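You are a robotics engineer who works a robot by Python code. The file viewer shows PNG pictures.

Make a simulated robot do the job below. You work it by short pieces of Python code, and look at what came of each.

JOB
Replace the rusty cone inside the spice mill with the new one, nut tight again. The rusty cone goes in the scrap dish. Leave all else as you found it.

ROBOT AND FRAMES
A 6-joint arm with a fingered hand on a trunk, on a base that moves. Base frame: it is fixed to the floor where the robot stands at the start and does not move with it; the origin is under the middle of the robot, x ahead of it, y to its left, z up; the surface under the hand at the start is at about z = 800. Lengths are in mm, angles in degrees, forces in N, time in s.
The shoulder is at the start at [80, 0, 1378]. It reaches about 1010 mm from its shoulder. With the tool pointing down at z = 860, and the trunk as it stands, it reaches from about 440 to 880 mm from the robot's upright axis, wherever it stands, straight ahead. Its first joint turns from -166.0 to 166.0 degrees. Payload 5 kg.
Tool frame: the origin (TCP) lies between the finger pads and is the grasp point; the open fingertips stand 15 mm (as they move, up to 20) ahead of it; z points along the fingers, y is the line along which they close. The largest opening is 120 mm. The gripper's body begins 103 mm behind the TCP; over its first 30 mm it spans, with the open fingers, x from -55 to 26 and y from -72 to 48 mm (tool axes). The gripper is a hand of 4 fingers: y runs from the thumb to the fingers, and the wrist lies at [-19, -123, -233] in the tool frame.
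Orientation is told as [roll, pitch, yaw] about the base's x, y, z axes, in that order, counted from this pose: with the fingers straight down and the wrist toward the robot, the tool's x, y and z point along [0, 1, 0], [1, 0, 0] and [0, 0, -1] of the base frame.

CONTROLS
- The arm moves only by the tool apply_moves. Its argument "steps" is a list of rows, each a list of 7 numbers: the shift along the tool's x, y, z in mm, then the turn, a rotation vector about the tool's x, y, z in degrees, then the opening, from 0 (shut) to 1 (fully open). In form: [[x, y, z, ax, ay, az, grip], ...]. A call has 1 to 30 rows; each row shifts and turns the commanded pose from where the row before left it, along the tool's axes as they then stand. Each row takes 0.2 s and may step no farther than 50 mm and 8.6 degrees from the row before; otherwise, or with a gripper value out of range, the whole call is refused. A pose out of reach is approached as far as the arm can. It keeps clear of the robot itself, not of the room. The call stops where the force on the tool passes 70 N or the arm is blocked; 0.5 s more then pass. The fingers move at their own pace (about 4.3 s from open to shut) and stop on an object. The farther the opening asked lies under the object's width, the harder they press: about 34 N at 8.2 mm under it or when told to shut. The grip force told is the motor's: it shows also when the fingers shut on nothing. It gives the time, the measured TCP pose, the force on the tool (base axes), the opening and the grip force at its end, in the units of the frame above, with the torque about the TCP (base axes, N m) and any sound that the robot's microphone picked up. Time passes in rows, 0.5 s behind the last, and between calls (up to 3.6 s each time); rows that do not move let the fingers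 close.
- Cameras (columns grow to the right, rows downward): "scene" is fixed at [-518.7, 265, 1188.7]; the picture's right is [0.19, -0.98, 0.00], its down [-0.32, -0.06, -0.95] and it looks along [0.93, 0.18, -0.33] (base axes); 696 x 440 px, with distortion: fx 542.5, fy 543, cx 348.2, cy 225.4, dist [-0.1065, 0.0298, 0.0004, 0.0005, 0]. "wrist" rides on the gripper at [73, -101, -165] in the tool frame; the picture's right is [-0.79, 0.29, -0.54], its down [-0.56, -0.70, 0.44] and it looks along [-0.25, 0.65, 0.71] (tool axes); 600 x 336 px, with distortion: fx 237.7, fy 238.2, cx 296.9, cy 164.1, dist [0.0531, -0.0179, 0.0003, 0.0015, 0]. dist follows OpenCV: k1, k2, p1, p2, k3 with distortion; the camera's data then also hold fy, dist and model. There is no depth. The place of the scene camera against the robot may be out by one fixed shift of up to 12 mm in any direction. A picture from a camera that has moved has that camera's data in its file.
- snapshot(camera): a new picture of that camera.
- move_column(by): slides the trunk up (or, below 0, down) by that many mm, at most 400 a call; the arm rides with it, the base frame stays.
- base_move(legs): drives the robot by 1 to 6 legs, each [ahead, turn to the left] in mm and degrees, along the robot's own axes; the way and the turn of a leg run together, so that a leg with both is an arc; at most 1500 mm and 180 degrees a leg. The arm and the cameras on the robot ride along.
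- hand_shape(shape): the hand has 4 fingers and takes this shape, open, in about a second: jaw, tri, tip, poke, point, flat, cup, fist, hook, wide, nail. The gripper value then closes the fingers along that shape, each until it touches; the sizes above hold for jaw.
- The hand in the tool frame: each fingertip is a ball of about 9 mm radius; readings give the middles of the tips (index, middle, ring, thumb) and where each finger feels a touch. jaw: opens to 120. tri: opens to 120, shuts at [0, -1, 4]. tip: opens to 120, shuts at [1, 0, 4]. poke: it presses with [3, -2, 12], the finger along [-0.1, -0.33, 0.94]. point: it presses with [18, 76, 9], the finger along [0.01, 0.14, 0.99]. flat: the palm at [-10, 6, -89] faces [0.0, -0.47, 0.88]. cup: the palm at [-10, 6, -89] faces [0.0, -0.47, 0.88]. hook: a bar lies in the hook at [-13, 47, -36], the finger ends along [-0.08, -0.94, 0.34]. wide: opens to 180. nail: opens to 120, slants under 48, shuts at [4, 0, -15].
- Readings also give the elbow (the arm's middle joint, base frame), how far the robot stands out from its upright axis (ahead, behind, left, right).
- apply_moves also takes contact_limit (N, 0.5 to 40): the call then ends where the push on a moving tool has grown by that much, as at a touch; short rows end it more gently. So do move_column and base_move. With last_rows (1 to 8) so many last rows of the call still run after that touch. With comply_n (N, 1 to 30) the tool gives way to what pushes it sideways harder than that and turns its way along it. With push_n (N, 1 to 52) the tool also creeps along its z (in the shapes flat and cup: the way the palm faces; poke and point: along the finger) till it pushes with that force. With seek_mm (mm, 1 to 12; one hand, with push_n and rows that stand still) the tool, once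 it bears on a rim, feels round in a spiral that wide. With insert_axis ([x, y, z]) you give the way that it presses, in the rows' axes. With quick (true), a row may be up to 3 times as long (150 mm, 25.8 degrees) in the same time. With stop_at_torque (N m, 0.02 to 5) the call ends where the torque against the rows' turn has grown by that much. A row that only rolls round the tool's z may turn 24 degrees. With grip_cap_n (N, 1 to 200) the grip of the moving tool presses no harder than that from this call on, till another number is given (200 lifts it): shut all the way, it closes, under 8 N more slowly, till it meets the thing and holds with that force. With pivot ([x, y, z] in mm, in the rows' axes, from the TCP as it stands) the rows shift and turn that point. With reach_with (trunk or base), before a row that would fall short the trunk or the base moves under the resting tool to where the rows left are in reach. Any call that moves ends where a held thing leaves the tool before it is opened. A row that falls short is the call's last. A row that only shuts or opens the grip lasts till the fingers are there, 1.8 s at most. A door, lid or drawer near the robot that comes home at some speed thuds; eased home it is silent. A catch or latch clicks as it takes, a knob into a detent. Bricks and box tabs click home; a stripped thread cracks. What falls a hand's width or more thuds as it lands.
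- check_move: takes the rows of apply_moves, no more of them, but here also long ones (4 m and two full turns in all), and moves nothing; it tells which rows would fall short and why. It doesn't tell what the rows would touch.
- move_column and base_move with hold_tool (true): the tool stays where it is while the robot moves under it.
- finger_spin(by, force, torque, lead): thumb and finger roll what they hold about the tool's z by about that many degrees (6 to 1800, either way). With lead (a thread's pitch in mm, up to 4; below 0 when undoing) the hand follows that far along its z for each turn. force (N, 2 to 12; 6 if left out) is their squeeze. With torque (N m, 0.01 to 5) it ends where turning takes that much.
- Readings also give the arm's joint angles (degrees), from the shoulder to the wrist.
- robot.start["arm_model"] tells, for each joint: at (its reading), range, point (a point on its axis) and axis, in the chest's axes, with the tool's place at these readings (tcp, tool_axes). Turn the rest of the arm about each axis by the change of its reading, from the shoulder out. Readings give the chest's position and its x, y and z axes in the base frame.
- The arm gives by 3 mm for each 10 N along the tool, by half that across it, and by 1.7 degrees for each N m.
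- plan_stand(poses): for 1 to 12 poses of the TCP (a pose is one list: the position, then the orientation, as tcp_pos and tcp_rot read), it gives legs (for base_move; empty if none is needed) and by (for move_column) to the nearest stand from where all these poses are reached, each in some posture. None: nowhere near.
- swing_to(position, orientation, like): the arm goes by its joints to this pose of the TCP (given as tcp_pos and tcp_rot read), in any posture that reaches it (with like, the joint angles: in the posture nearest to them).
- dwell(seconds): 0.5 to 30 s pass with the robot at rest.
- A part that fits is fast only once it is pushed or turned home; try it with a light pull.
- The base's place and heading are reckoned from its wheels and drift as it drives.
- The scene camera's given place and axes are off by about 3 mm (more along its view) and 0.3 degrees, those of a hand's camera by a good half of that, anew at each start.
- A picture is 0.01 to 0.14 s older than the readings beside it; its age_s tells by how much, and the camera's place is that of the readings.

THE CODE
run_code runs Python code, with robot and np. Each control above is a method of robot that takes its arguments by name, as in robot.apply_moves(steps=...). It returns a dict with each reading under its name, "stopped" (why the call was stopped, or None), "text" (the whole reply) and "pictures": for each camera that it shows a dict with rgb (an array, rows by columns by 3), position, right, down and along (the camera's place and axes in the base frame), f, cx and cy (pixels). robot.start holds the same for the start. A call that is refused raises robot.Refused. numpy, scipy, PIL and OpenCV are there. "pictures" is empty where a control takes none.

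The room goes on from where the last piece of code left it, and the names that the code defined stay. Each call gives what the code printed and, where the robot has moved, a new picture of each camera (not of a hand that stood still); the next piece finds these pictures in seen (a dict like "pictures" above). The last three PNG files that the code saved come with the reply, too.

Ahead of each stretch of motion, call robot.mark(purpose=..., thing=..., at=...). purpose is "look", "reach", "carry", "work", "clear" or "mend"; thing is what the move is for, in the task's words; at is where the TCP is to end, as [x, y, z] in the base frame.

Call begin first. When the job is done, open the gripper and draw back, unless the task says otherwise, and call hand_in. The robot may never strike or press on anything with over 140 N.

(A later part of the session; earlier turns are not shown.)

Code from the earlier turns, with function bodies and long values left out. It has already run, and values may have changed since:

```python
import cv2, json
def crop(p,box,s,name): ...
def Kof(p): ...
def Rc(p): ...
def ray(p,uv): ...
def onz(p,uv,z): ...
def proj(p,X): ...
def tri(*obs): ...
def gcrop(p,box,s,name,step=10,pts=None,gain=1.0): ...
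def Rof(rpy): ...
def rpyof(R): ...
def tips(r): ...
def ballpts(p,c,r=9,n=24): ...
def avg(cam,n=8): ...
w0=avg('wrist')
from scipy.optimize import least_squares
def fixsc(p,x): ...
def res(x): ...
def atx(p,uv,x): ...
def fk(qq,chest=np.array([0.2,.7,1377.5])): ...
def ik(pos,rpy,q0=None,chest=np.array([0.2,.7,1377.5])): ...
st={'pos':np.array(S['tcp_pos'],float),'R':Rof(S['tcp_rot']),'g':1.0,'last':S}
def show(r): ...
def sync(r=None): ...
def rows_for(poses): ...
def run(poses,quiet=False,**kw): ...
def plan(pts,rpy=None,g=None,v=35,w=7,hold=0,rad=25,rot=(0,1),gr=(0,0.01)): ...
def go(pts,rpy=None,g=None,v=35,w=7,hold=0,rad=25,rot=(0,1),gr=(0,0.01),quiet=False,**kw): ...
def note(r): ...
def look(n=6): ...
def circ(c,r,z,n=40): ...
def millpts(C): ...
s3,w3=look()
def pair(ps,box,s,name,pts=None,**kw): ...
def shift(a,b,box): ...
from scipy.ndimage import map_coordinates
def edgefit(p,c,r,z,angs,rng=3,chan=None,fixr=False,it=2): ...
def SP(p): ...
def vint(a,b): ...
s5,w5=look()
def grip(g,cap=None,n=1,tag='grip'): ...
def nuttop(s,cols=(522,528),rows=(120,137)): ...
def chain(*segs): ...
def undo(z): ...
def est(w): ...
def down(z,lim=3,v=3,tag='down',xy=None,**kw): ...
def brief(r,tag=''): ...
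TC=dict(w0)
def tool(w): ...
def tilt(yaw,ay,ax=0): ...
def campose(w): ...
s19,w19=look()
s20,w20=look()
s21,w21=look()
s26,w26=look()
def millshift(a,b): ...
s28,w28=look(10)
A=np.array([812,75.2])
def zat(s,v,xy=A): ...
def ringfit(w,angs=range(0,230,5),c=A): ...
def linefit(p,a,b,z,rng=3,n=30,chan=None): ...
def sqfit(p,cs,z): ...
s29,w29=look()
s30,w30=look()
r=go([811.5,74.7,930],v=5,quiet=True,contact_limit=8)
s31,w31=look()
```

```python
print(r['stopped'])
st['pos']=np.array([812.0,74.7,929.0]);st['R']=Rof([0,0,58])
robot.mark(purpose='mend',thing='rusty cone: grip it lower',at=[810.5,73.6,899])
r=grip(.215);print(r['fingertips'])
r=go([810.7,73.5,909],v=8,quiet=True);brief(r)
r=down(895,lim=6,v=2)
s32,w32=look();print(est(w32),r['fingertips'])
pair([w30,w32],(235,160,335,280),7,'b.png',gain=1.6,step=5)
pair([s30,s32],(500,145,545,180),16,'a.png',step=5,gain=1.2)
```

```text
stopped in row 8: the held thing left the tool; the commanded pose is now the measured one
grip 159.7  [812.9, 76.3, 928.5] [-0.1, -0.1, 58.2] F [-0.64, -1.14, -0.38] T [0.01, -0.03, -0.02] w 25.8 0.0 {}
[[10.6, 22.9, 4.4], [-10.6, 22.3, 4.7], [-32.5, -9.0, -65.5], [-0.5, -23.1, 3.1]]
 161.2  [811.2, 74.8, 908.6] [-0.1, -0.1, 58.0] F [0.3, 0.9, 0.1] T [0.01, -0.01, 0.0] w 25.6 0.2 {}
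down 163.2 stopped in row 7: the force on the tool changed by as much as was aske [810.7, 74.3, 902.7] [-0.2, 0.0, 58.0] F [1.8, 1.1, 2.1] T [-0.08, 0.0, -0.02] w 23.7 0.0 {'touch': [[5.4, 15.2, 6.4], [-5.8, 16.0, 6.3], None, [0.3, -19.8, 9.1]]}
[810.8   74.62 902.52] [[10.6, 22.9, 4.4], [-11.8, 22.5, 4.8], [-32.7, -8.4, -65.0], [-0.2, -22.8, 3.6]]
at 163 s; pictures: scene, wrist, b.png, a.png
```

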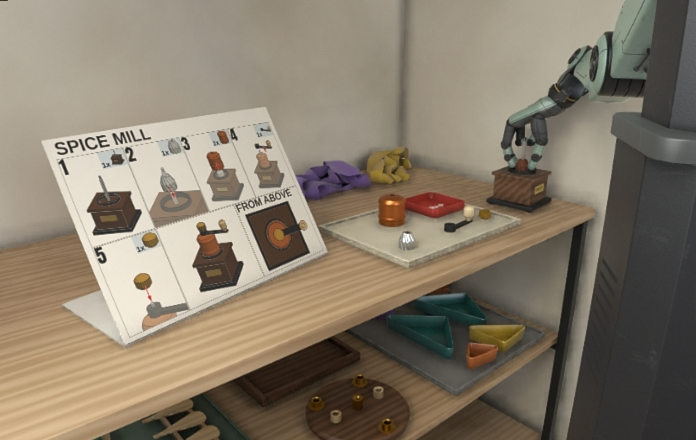

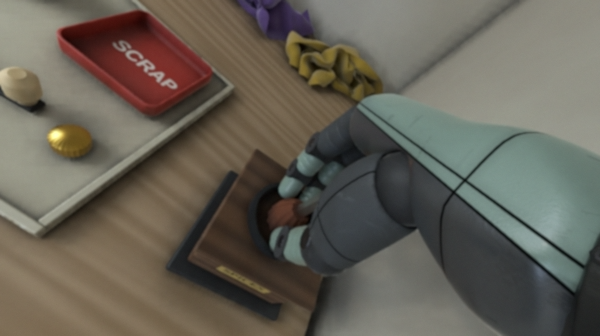

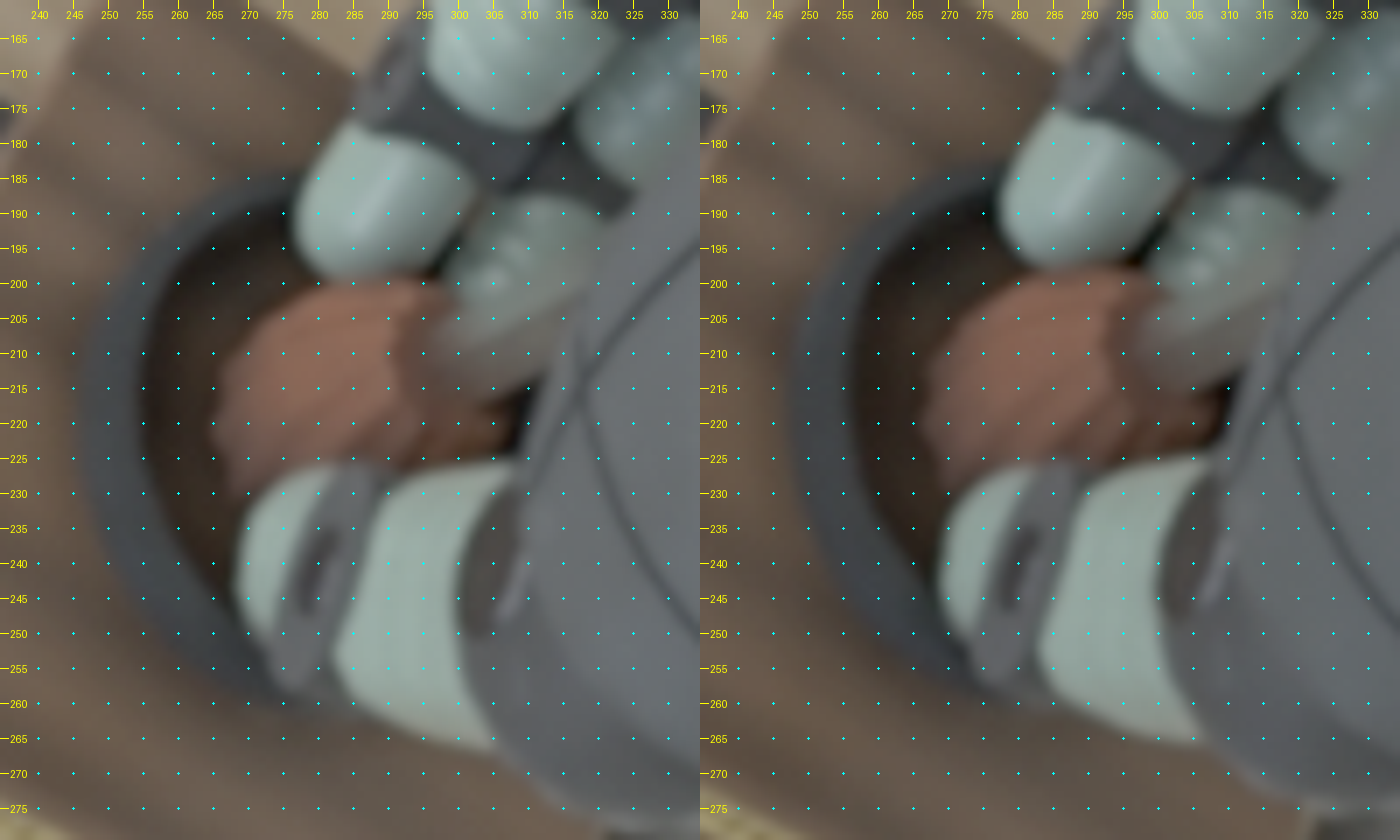

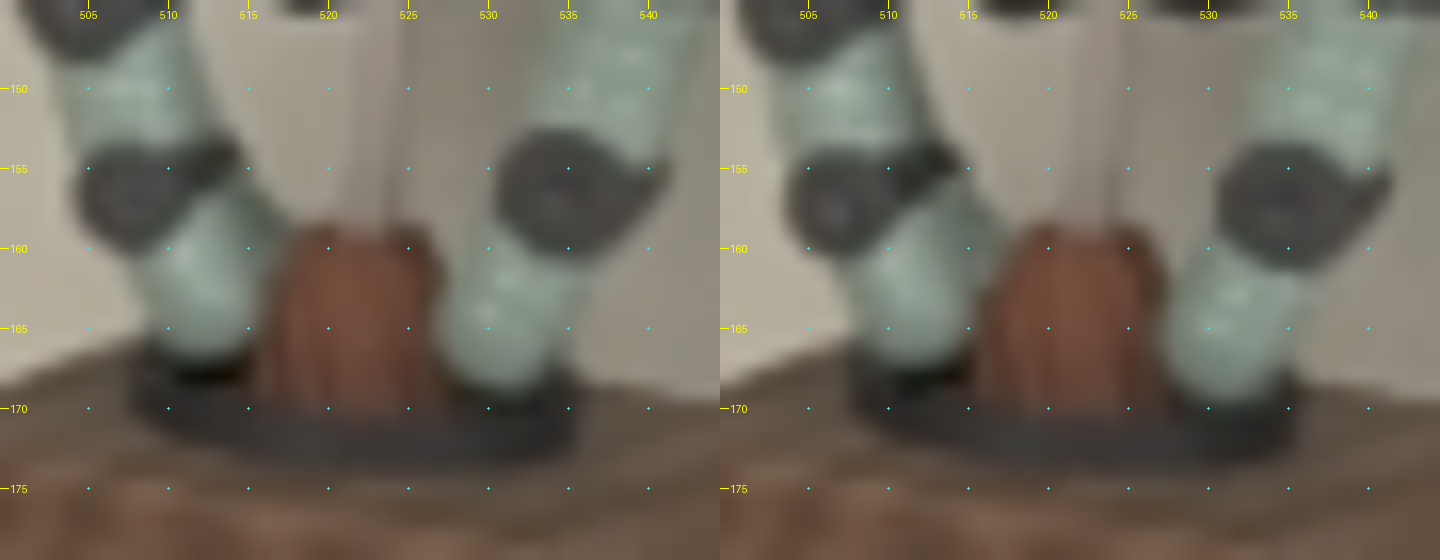

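```python
r=grip(0,8);print(r['fingertips'])
r=go(st['pos']-[0,0,5],v=1.5,hold=2,quiet=True);brief(r,'press');print(r['fingertips'])
s33,w33=look();print(est(w33),st['pos'])
pair([w32,w33],(235,160,335,280),7,'b.png',gain=1.6,step=5)
pair([s32,s33],(500,145,545,180),16,'a.png',step=5,gain=1.2)
```

```text
grip 164.3  [811.4, 73.1, 901.6] [-0.2, -0.1, 58.0] F [-0.12, -0.53, 2.72] T [-0.04, -0.05, -0.01] w 25.6 8.4 {'touch': [[6.0, 14.7, 4.6], [-7.1, 16.5, 4.9], None, [-1.2, -14.1, 4.7]]}
[[11.5, 20.6, 5.2], [-12.4, 21.9, 4.8], [-33.2, -7.1, -72.1], [0.3, -22.3, 3.7]]
press 166.0  [810.8, 74.1, 901.0] [-0.4, -0.3, 58.0] F [-1.48, -0.37, 8.89] T [-0.04, 0.03, -0.06] w 26.0 7.9 {'touch': [[6.9, 15.4, 3.8], [-8.1, 16.4, 3.6], None, [-0.3, -15.1, 5.3]]}
[[11.1, 21.1, 4.2], [-12.4, 21.9, 4.8], [-32.4, -5.3, -78.4], [-0.1, -21.2, 2.6]]
[810.83  74.37 900.43] [810.7  73.5 897.7]
at 166 s; pictures: scene, wrist, b.png, a.png
```

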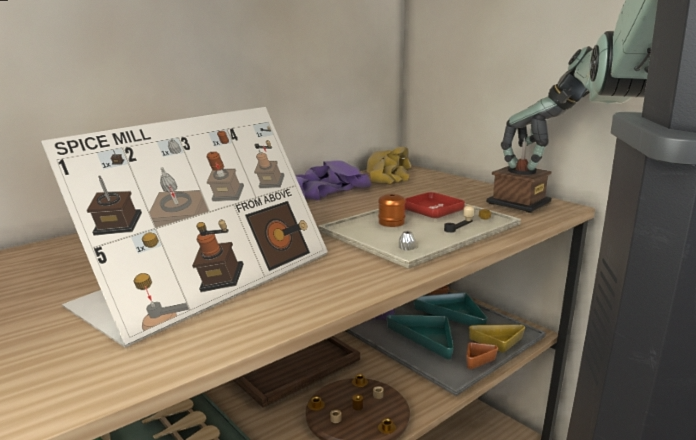

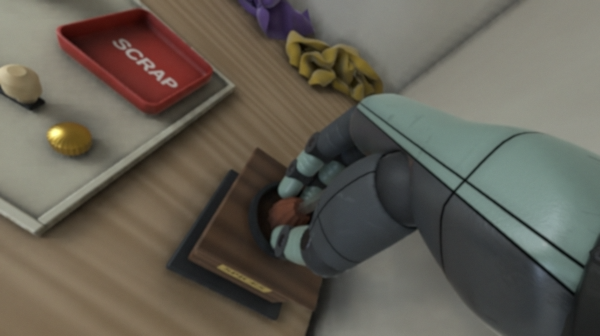

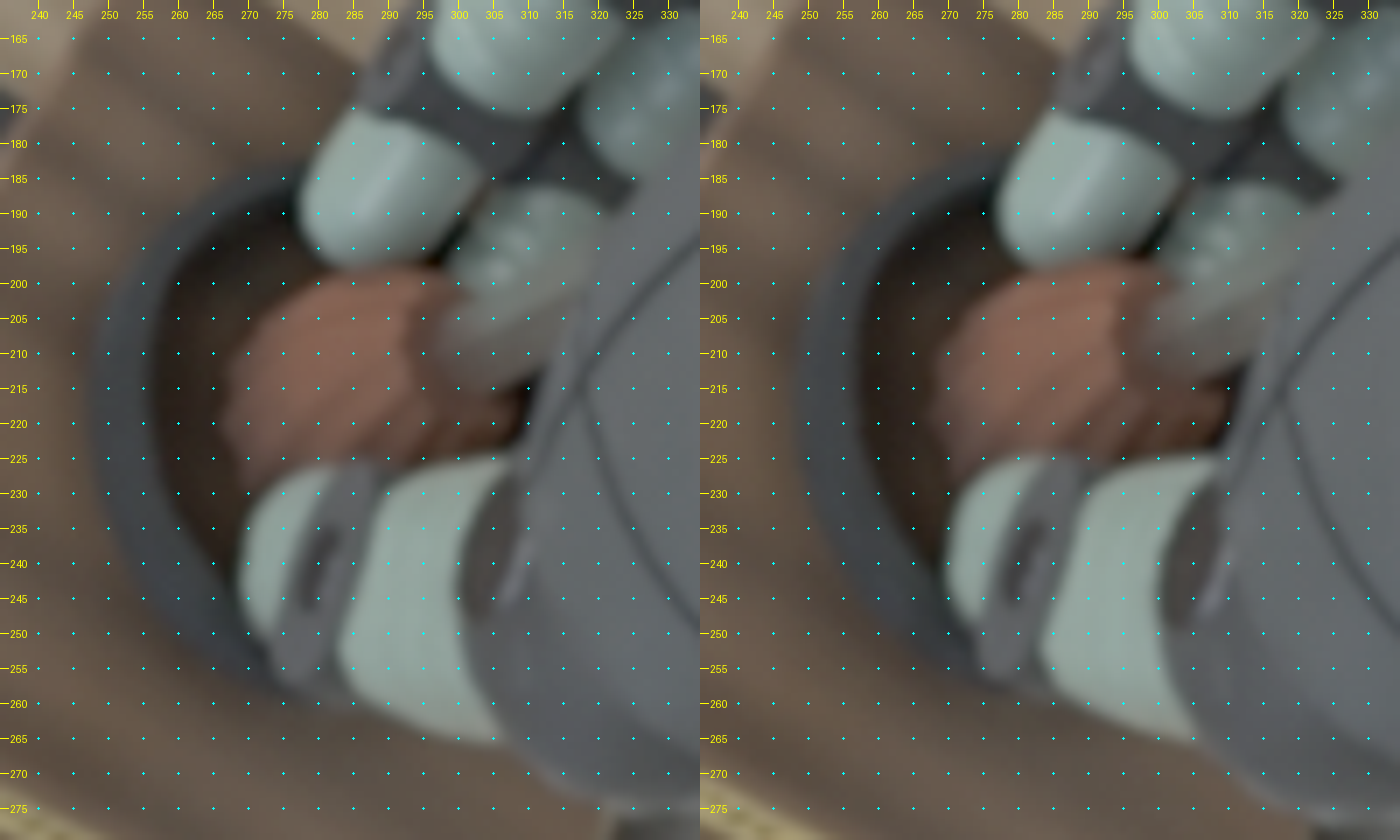

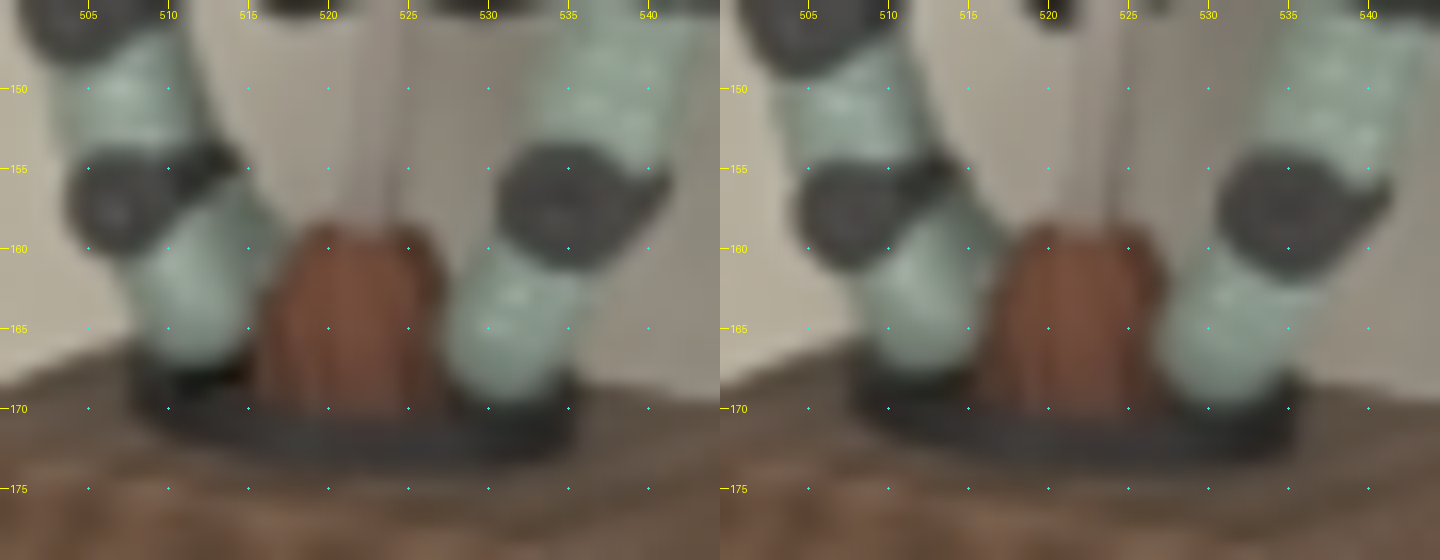

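```python
r=grip(0,18,n=2);print(r['fingertips'])
robot.mark(purpose='carry',thing='rusty cone, to the scrap dish',at=[696,286,835])
r=go([810.5,73.5,912],v=2.5,hold=2,quiet=True);brief(r,'lift');print(r['fingertips'])
s34,w34=look();print(est(w34));millshift(s3,s34)
pair([w33,w34],(235,160,335,280),7,'b.png',gain=1.6,step=5)
pair([s33,s34],(500,145,545,180),16,'a.png',step=5,gain=1.2)
```

```text
grip 166.7  [810.8, 74.2, 900.8] [-0.4, -0.3, 58.0] F [-1.67, -0.04, 8.74] T [0.0, 0.02, -0.05] w 25.1 18.1 {'touch': [[6.5, 14.5, 4.2], [-8.2, 16.6, 3.8], None, [-1.4, -13.8, 4.0]]}
[[11.7, 19.6, 4.1], [-10.9, 21.5, 4.5], [-33.0, -4.9, -76.9], [-0.1, -21.2, 2.6]]
lift 168.8  [811.3, 72.3, 909.4] [0.0, -0.1, 58.0] F [-0.05, 0.27, -1.52] T [-0.01, -0.02, -0.01] w 24.3 18.2 {'touch': [[7.0, 15.0, 4.8], [-8.8, 15.7, 4.8], None, [-2.0, -14.5, 5.2]]}
[[10.7, 21.1, 3.6], [-11.2, 22.3, 4.4], [-33.3, -5.4, -78.2], [-0.1, -21.2, 2.6]]
[811.32  73.09 909.17]
mill shift [(array([-0.04,  0.  ], dtype=float32), 0.999), (array([0.02, 0.01], dtype=float32), 0.996), (array([ 0.  , -0.07], dtype=float32), 0.993)]
at 169 s; pictures: scene, wrist, b.png, a.png
```

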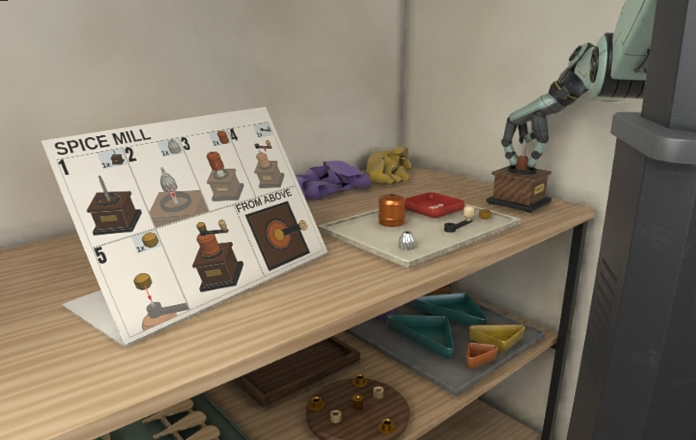

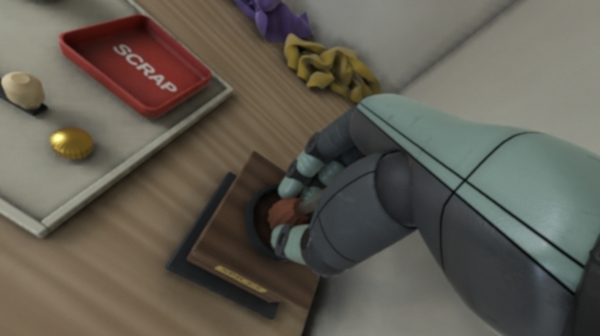

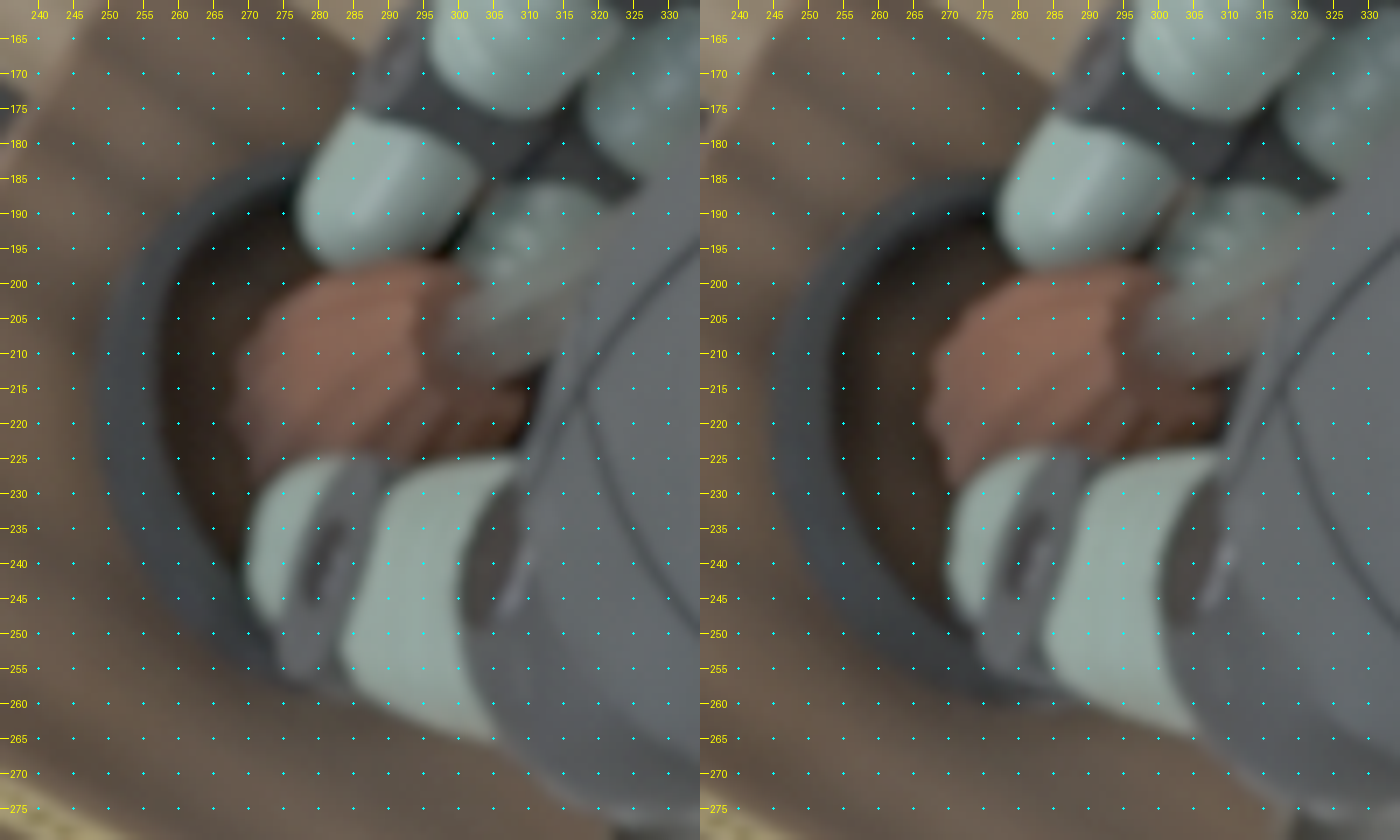

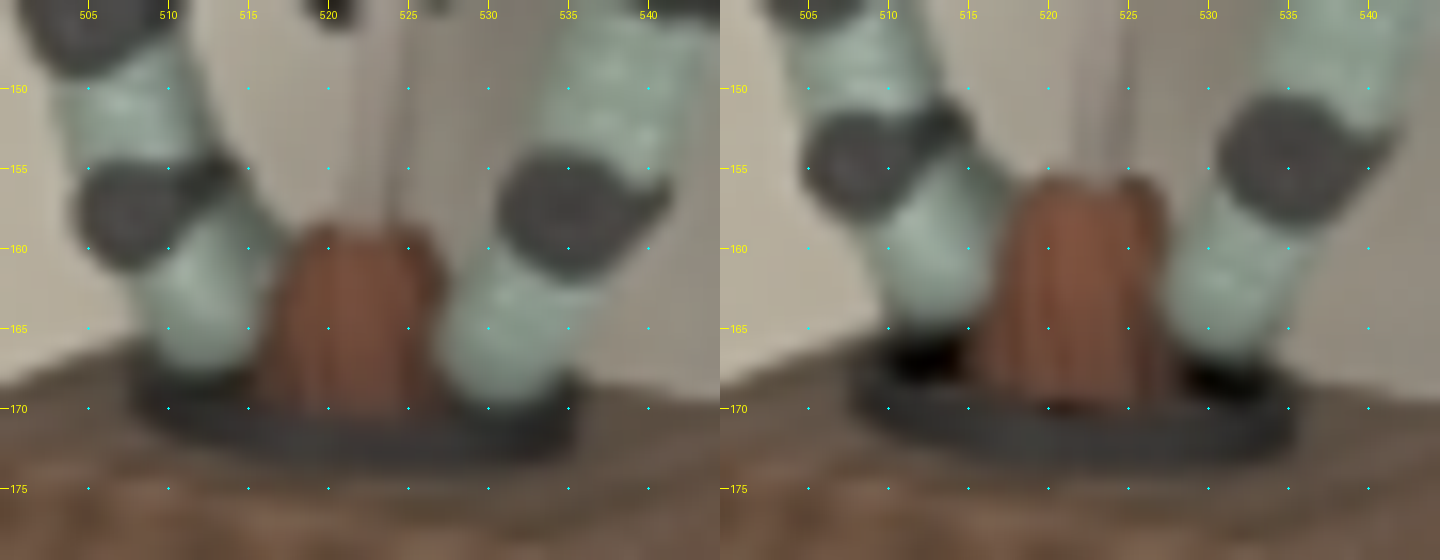

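```python
r=go([810.5,73.5,997],v=9,quiet=True);brief(r,'lift');print(r['fingertips'])
s35,w35=look(10);print(est(w35));millshift(s3,s35)
pair([w34,w35],(235,160,335,280),7,'b.png',gain=1.6,step=5)
pair([s35],(500,110,545,180),14,'a.png',step=5,gain=1.2)
```

```text
lift 171.8  [810.6, 74.3, 993.8] [0.0, -0.2, 58.0] F [0.7, 0.4, -1.5] T [0.01, -0.03, -0.04] w 24.2 18.0 {'touch': [[7.2, 15.4, 4.7], [-8.2, 16.0, 4.4], None, [-0.9, -14.6, 4.6]]}
[[11.2, 19.9, 4.9], [-11.0, 21.1, 4.4], [-33.3, -5.4, -78.2], [-0.1, -21.2, 2.6]]
[810.29  75.35 993.75]
mill shift [(array([-0.03, -0.02], dtype=float32), 0.999), (array([0.02, 0.02], dtype=float32), 0.996), (array([-0.01, -0.03], dtype=float32), 0.997)]
at 172 s; pictures: scene, wrist, b.png, a.png
```

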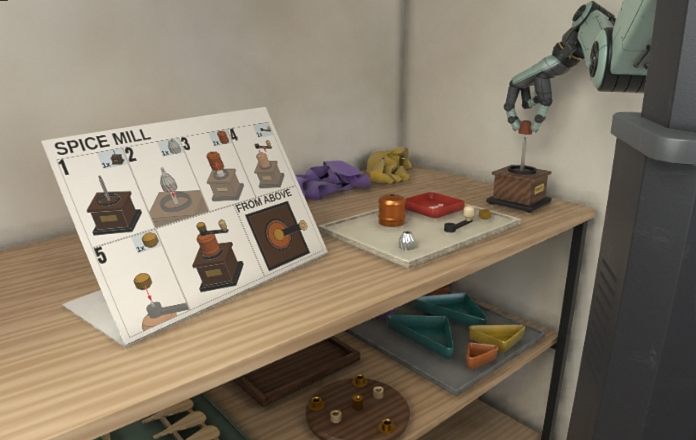

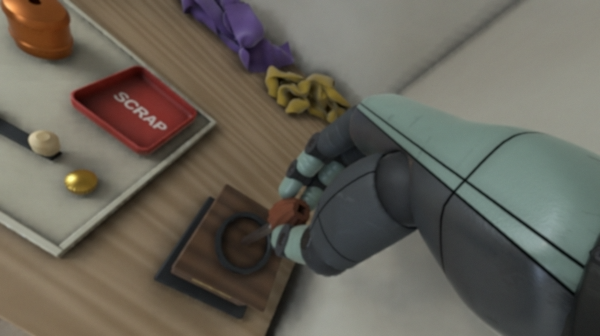

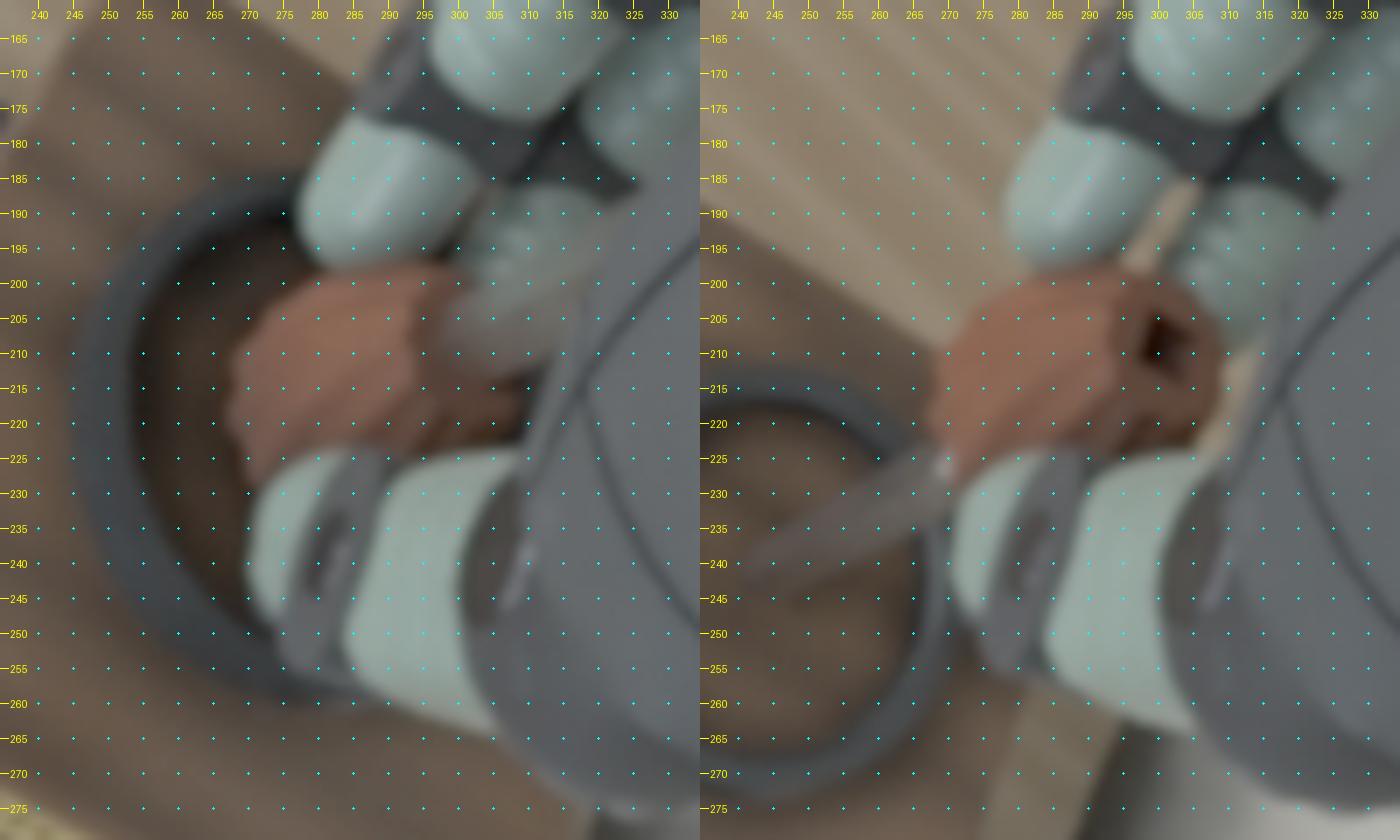

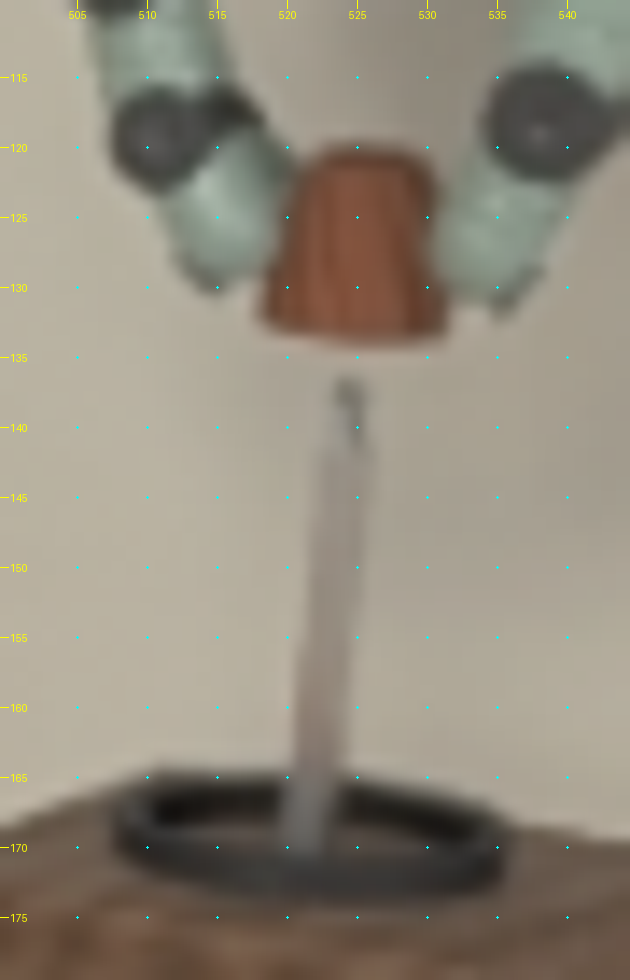

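```python
st['pos']=np.array([810.5,74.3,994.3])
r=go([[810.5,74.3,1015],[750,190,985],[696.5,286.5,905],[696.5,286.5,840]],[0,0,52],v=38,rad=45,rot=(.15,.8),quiet=True);brief(r)
r=down(822,lim=2.5,v=2.5)
s36,w36=look();print(est(w36))
u=proj(s36,[696,286,830]).astype(int)
pair([s36],(u[0]-40,u[1]-30,u[0]+40,u[1]+30),12,'a.png',step=5,gain=1.1)
```

```text
174.5  [694.7, 287.1, 838.3] [-0.2, -0.1, 52.4] F [0.1, -0.3, -0.8] T [-0.02, -0.02, 0.0] w 24.2 18.2 {'touch': [[7.8, 14.8, 4.9], [-7.8, 16.5, 3.8], None, [-0.4, -13.7, 4.7]]}
down 175.9 stopped in row 4: the force on the tool changed by as much as was aske [696.0, 286.1, 833.3] [-0.3, 0.0, 51.9] F [0.1, 0.5, -0.3] T [-0.05, 0.02, 0.02] w 21.4 18.4 {'touch': [[7.3, 14.6, 4.8], [-8.4, 16.1, 4.5], None, [-0.7, -13.7, 6.2]]}
[696.67 286.33 833.61]
at 176 s; pictures: scene, wrist, a.png
```

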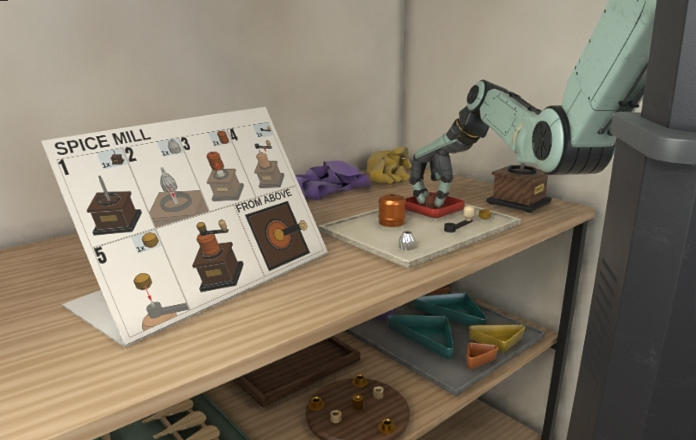

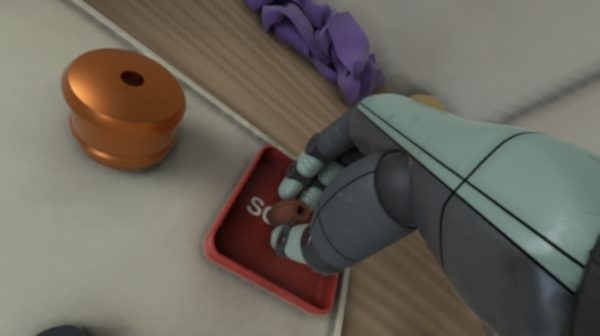

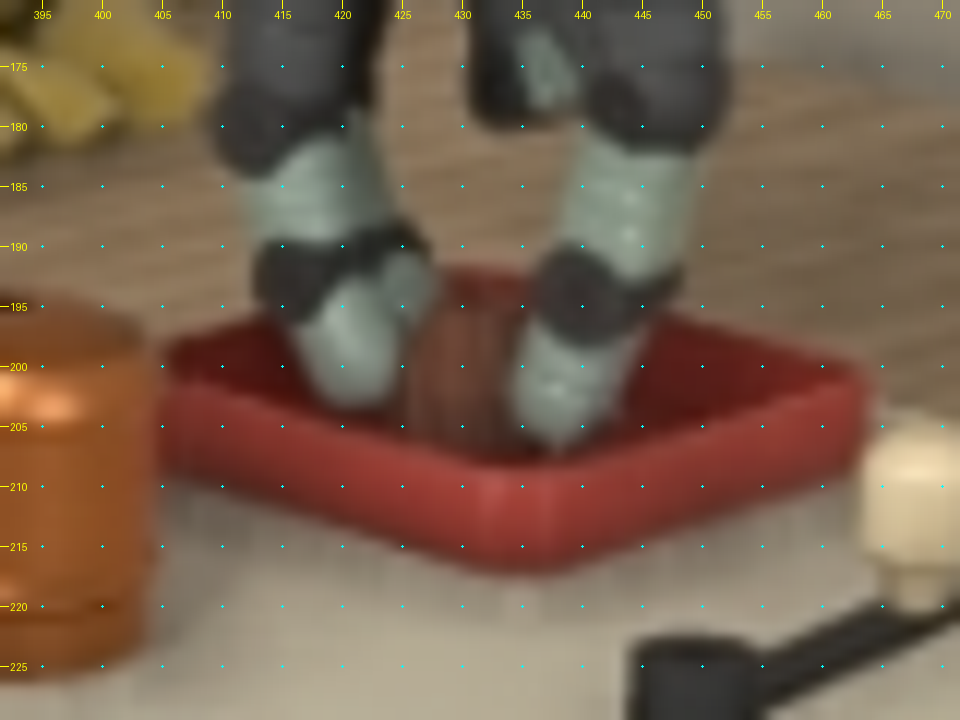

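```python
robot.mark(purpose='clear',thing='rusty cone',at=[696,286,900])
r=grip(.36)
robot.mark(purpose='reach',thing='new cone',at=[448.5,325,825])
r=go([[696.5,286.5,915],[448.5,325,915],[448.5,325,858]],[0,0,51.5],v=40,rad=50,quiet=True);brief(r)
s37,w37=look();print(est(w37),r['joint angles'],r['elbow'])
pair([w37],(235,170,325,260),11,'b.png',gain=1.2,step=5)
u=proj(s37,[448,325,840]).astype(int)
pair([s37],(u[0]-30,u[1]-30,u[0]+30,u[1]+25),14,'a.png',step=5,gain=1.1,pts=[np.vstack([ballpts(s37,t) for t in tips(r)[[0,1,3]]])])
```

```text
grip 177.5  [696.1, 286.1, 833.2] [-0.3, 0.0, 51.9] F [0.3, -0.02, 0.11] T [0.01, 0.01, 0.01] w 45.4 0.1 {}
 180.2  [448.3, 327.8, 856.4] [-0.3, 0.0, 51.6] F [0.1, 0.1, 0.2] T [0.0, 0.01, -0.02] w 45.3 0.0 {}
[448.66 327.37 856.71] [-35.5, 2.4, 0.0, 114.2, 9.6, -80.8, -14.8] [126.7, 33.2, 972.3]
at 180 s; pictures: scene, wrist, b.png, a.png
```

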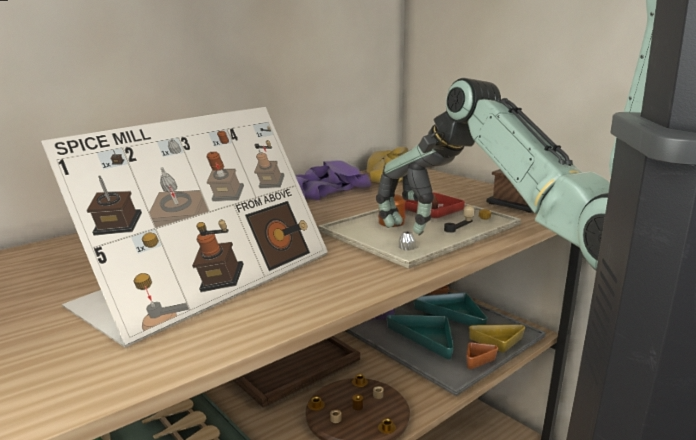

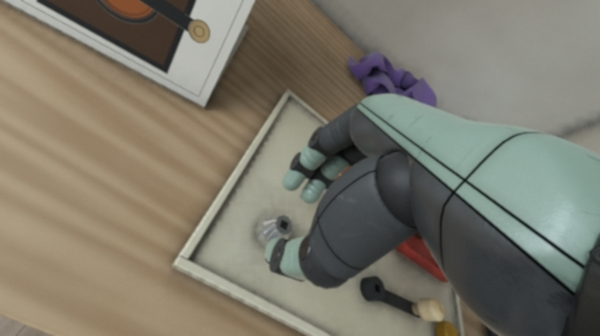

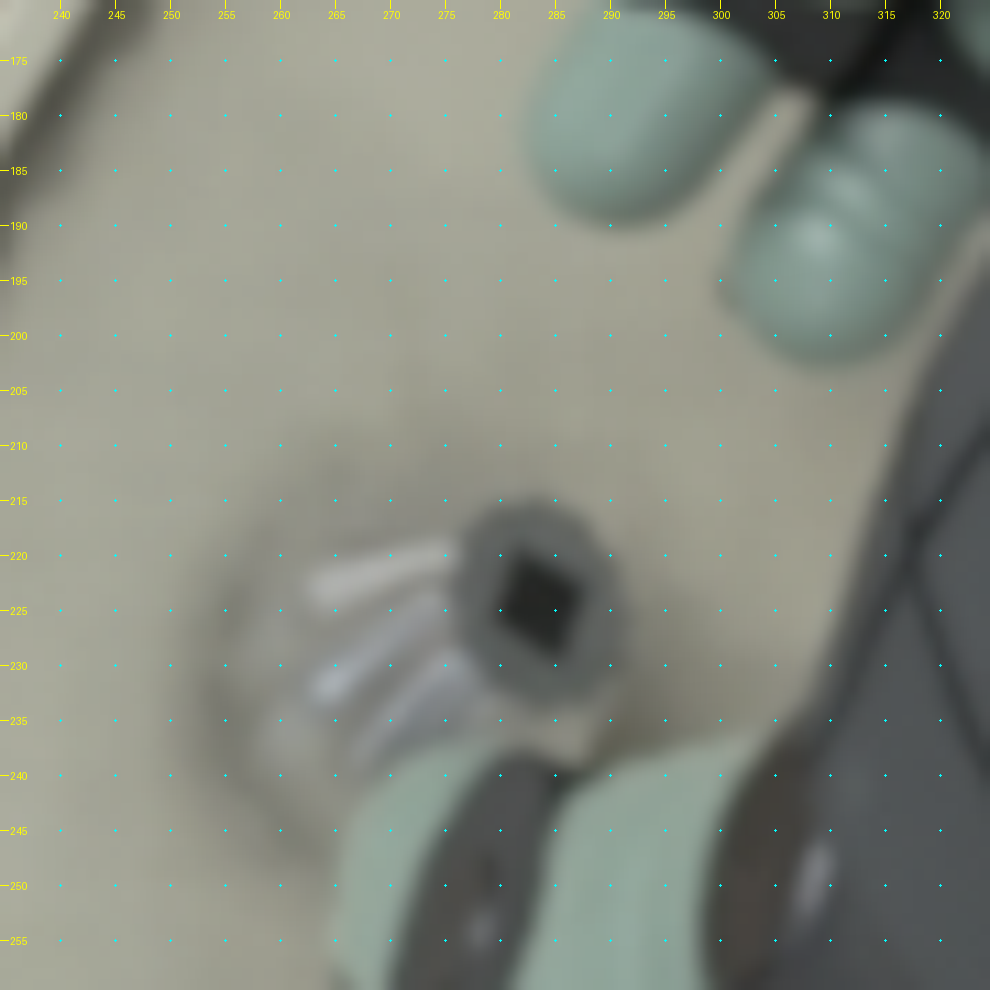

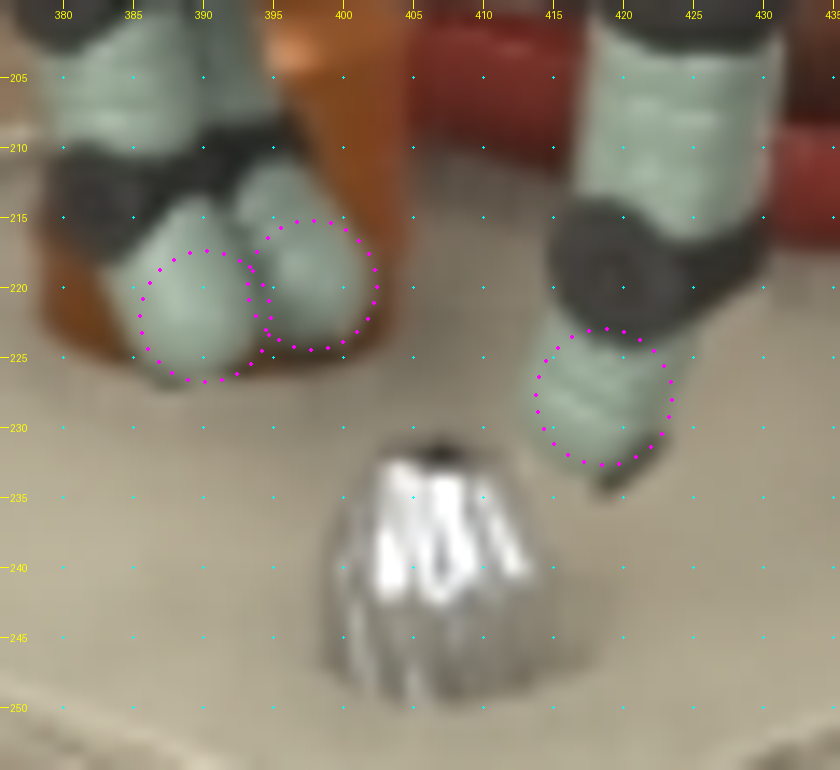

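```python
def sqmodel(p,c0,z,ang0=0,side=7,half=5.6):
    g=np.arange(-half,half+.01,.35);X,Y=np.meshgrid(g,g);m=np.hypot(X,Y)<=half+.8;P=np.c_[X[m]+c0[0],Y[m]+c0[1]]
    uv=proj(p,np.c_[P,np.full(len(P),z)]);I=sum(map_coordinates(SP(p)[k],[uv[:,1],uv[:,0]],order=3,prefilter=False) for k in range(3))/3
    from scipy.special import erf
    def f(x):
        a=np.radians(x[2]);Q=(P-x[:2])@np.array([[np.cos(a),-np.sin(a)],[np.sin(a),np.cos(a)]])
        b=lambda t:.5*(erf((t+x[3]/2)/x[4])-erf((t-x[3]/2)/x[4]));M=b(Q[:,0])*b(Q[:,1])
        Am=np.c_[np.ones(len(P)),M,Q,M[:,None]*Q];return Am@np.linalg.lstsq(Am,I,rcond=None)[0]-I
    o=least_squares(f,[c0[0],c0[1],ang0,side,1.2]);return o.x,round(o.fun.std(),2)
c=onz(TC,(301.6,208.8),-10.4);print('rusty',c,sqmodel(tool(w35),c,-10.4), edgefit(tool(w35),c,8.5,-10.4,range(0,360,10),rng=2))
zt=856.7-837.9
c=onz(TC,(283.5,224.3),zt);print('new',c,sqmodel(tool(w37),c,zt),edgefit(tool(w37),c,8.5,zt,range(0,360,10),rng=2))
for w in (w0,w19,w20,w21,w26,w37): print(sqmodel(w,[448,325],837.5,-38))
print(tri((s37,(407,231.8)),(w37,(283.5,224.3))))
```

```text
rusty [  0.01   0.97 -10.4 ] (array([-0.37,  0.38, -2.02,  7.16,  1.52]), np.float64(1.12)) (array([-0.06,  0.32]), np.float64(8.69), 0.56, 35)
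new [-1.73 -3.7  18.8 ] (array([-1.77, -3.79, -2.23,  6.92,  1.51]), np.float64(0.95)) (array([-1.89, -3.66]), np.float64(8.38), 0.18, 36)
(array([449.17, 325.54, -38.63,   7.29,   1.24]), np.float64(1.81))
(array([448.04, 323.92, -38.06,   6.97,   1.14]), np.float64(2.48))
(array([447.17, 324.16, -38.33,   6.95,   1.1 ]), np.float64(2.69))
(array([447.29, 324.17, -38.12,   6.94,   1.11]), np.float64(2.62))
(array([444.87, 323.37, -40.35,   9.78,   0.75]), np.float64(18.41))
(array([448.44, 323.03, -36.57,   7.12,   1.74]), np.float64(2.57))
(array([448.69, 324.01, 837.56]), [1.0, 1.0])
at 180 s; pictures: none, as the robot has not moved
```

```python
st['pos']=np.array([448.6,327.0,857.0])
r=go([448.2,324.3,826.0],g=.33,v=10,quiet=True);brief(r)
s38,w38=look();print(est(w38))
zt=est(w38)[2]-837.9
res=sqmodel(tool(w38),[0,-1],zt);print(res)
if np.hypot(res[0][0]+.25,res[0][1]+1)<1.8:
    r=grip(0,18);print(r['fingertips'])
s39,w39=look();print(est(w39),sqmodel(tool(w39),[0,-1],zt))
pair([w38,w39],(255,170,325,260),10,'b.png',gain=1.2,step=5)
pair([s38,s39],(u[0]-30,u[1]-20,u[0]+30,u[1]+25),12,'a.png',step=5,gain=1.1)
```

```text
181.8  [448.7, 322.4, 826.2] [-0.3, 0.0, 51.6] F [-0.1, 0.3, 0.1] T [0.01, 0.03, 0.01] w 38.5 0.0 {}
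[448.07 322.38 825.85]
(array([0.1 , 0.81, 1.92, 7.17, 1.66]), np.float64(2.39))
[448.07 322.38 825.85] (array([0.1 , 0.83, 2.  , 7.17, 1.67]), np.float64(2.47))
at 182 s; pictures: scene, wrist, b.png, a.png
```

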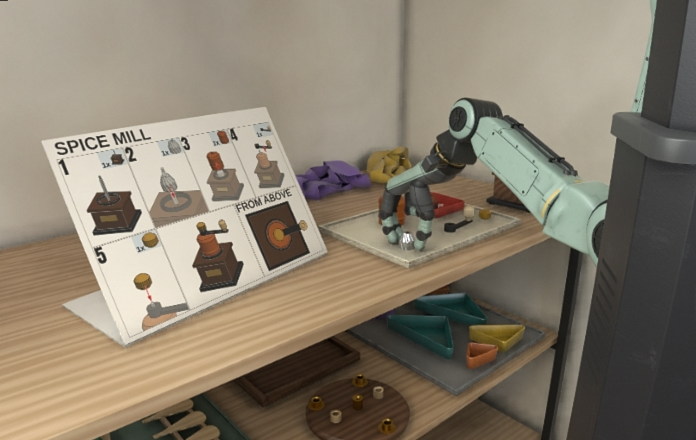

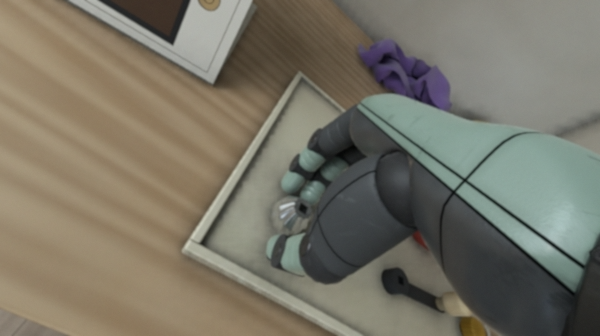

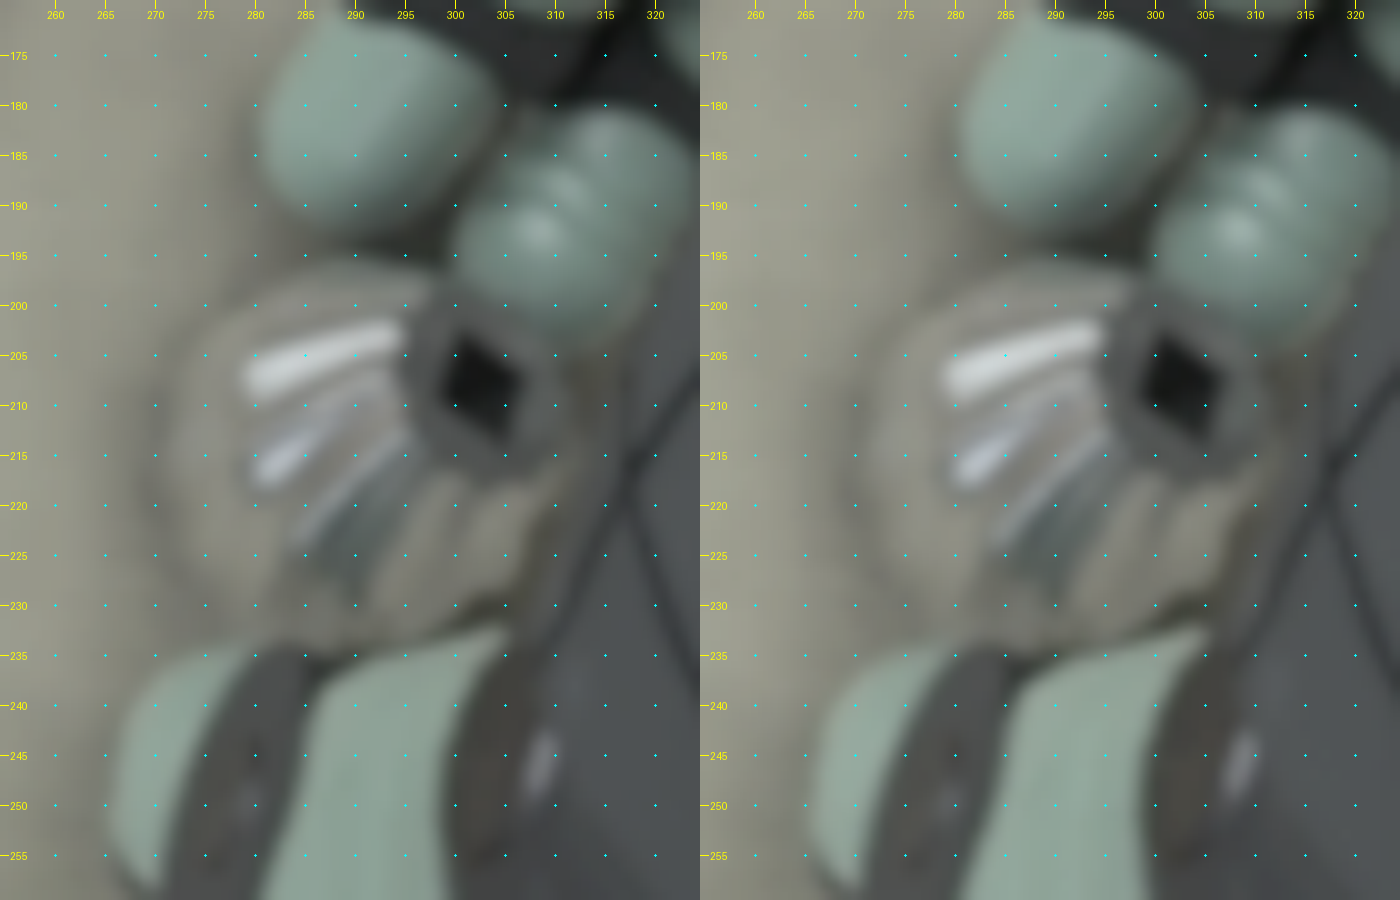

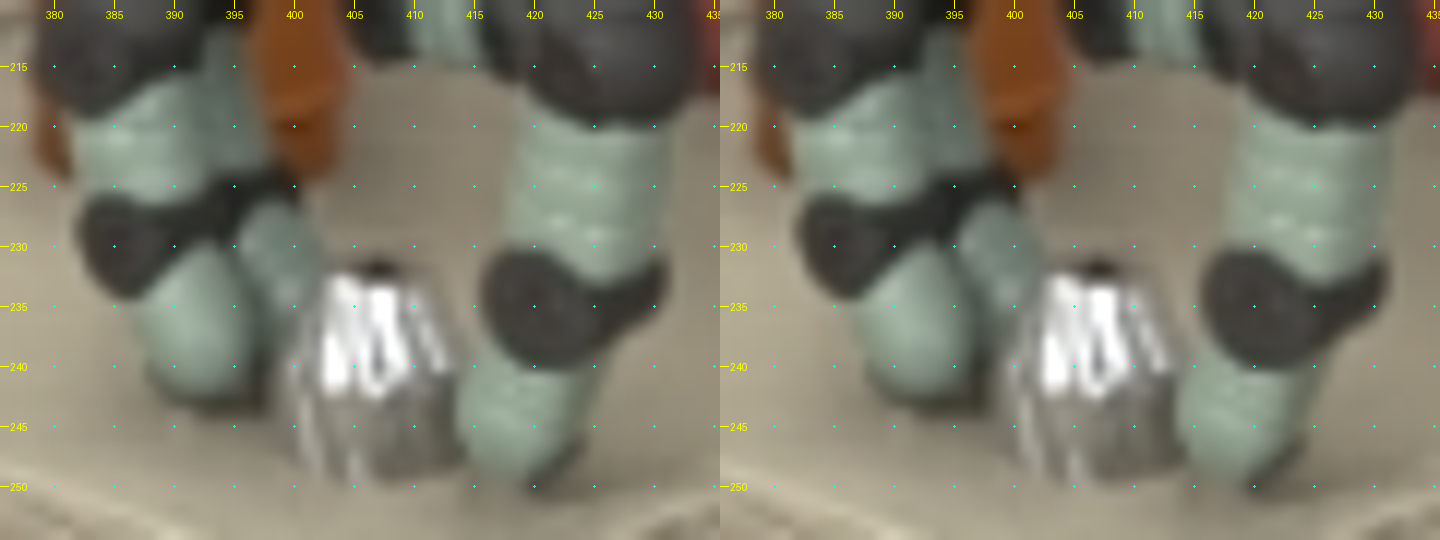

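```python
r=grip(0,18);print(r['fingertips'])
s39,w39=look();print(est(w39),sqmodel(tool(w39),[0,0],zt))
if all(r['touch'][i] is not None for i in (0,1,3)):
    robot.mark(purpose='carry',thing='new cone, onto the shaft',at=[811,74.5,901])
    r=go([[448.2,324.3,920],[720,135,1018],[810.8,74.5,1020],[810.8,74.5,993]],[0,0,58],v=36,rad=45,rot=(.15,.8),quiet=True);brief(r)
s40,w40=look(10);print(est(w40),sqmodel(tool(w40),[0,0],zt))
pair([w39],(255,170,325,260),10,'c.png',gain=1.2,step=5)
pair([w35,w40],(210,175,325,285),7,'b.png',gain=1.6,step=5)
pair([s35,s40],(505,112,545,150),18,'a.png',step=5,gain=1.1)
```

```text
grip 183.3  [448.7, 322.4, 825.9] [-0.3, 0.0, 51.6] F [0.03, -0.06, 0.24] T [0.03, 0.03, 0.0] w 23.2 17.8 {'touch': [[7.9, 14.1, 4.4], [-8.1, 16.3, 4.3], None, [-0.1, -14.1, 2.9]]}
[[11.6, 19.2, 5.1], [-11.7, 21.5, 3.8], [-32.7, -8.1, -71.8], [0.3, -20.6, 3.4]]
[448.04 322.38 825.51] (array([-0.77,  0.94,  0.61,  6.9 ,  1.48]), np.float64(2.13))
 187.4  [812.4, 72.3, 996.2] [-0.3, 0.1, 58.0] F [0.1, -0.8, -0.3] T [-0.03, -0.01, 0.0] w 23.1 17.7 {'touch': [[8.2, 13.9, 4.9], [-7.9, 16.2, 3.3], None, [-0.9, -13.9, 3.6]]}
[812.27  72.81 996.27] (array([-0.53,  0.88,  0.14,  6.86,  1.52]), np.float64(3.19))
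at 187 s; pictures: scene, wrist, c.png, b.png, a.png
```

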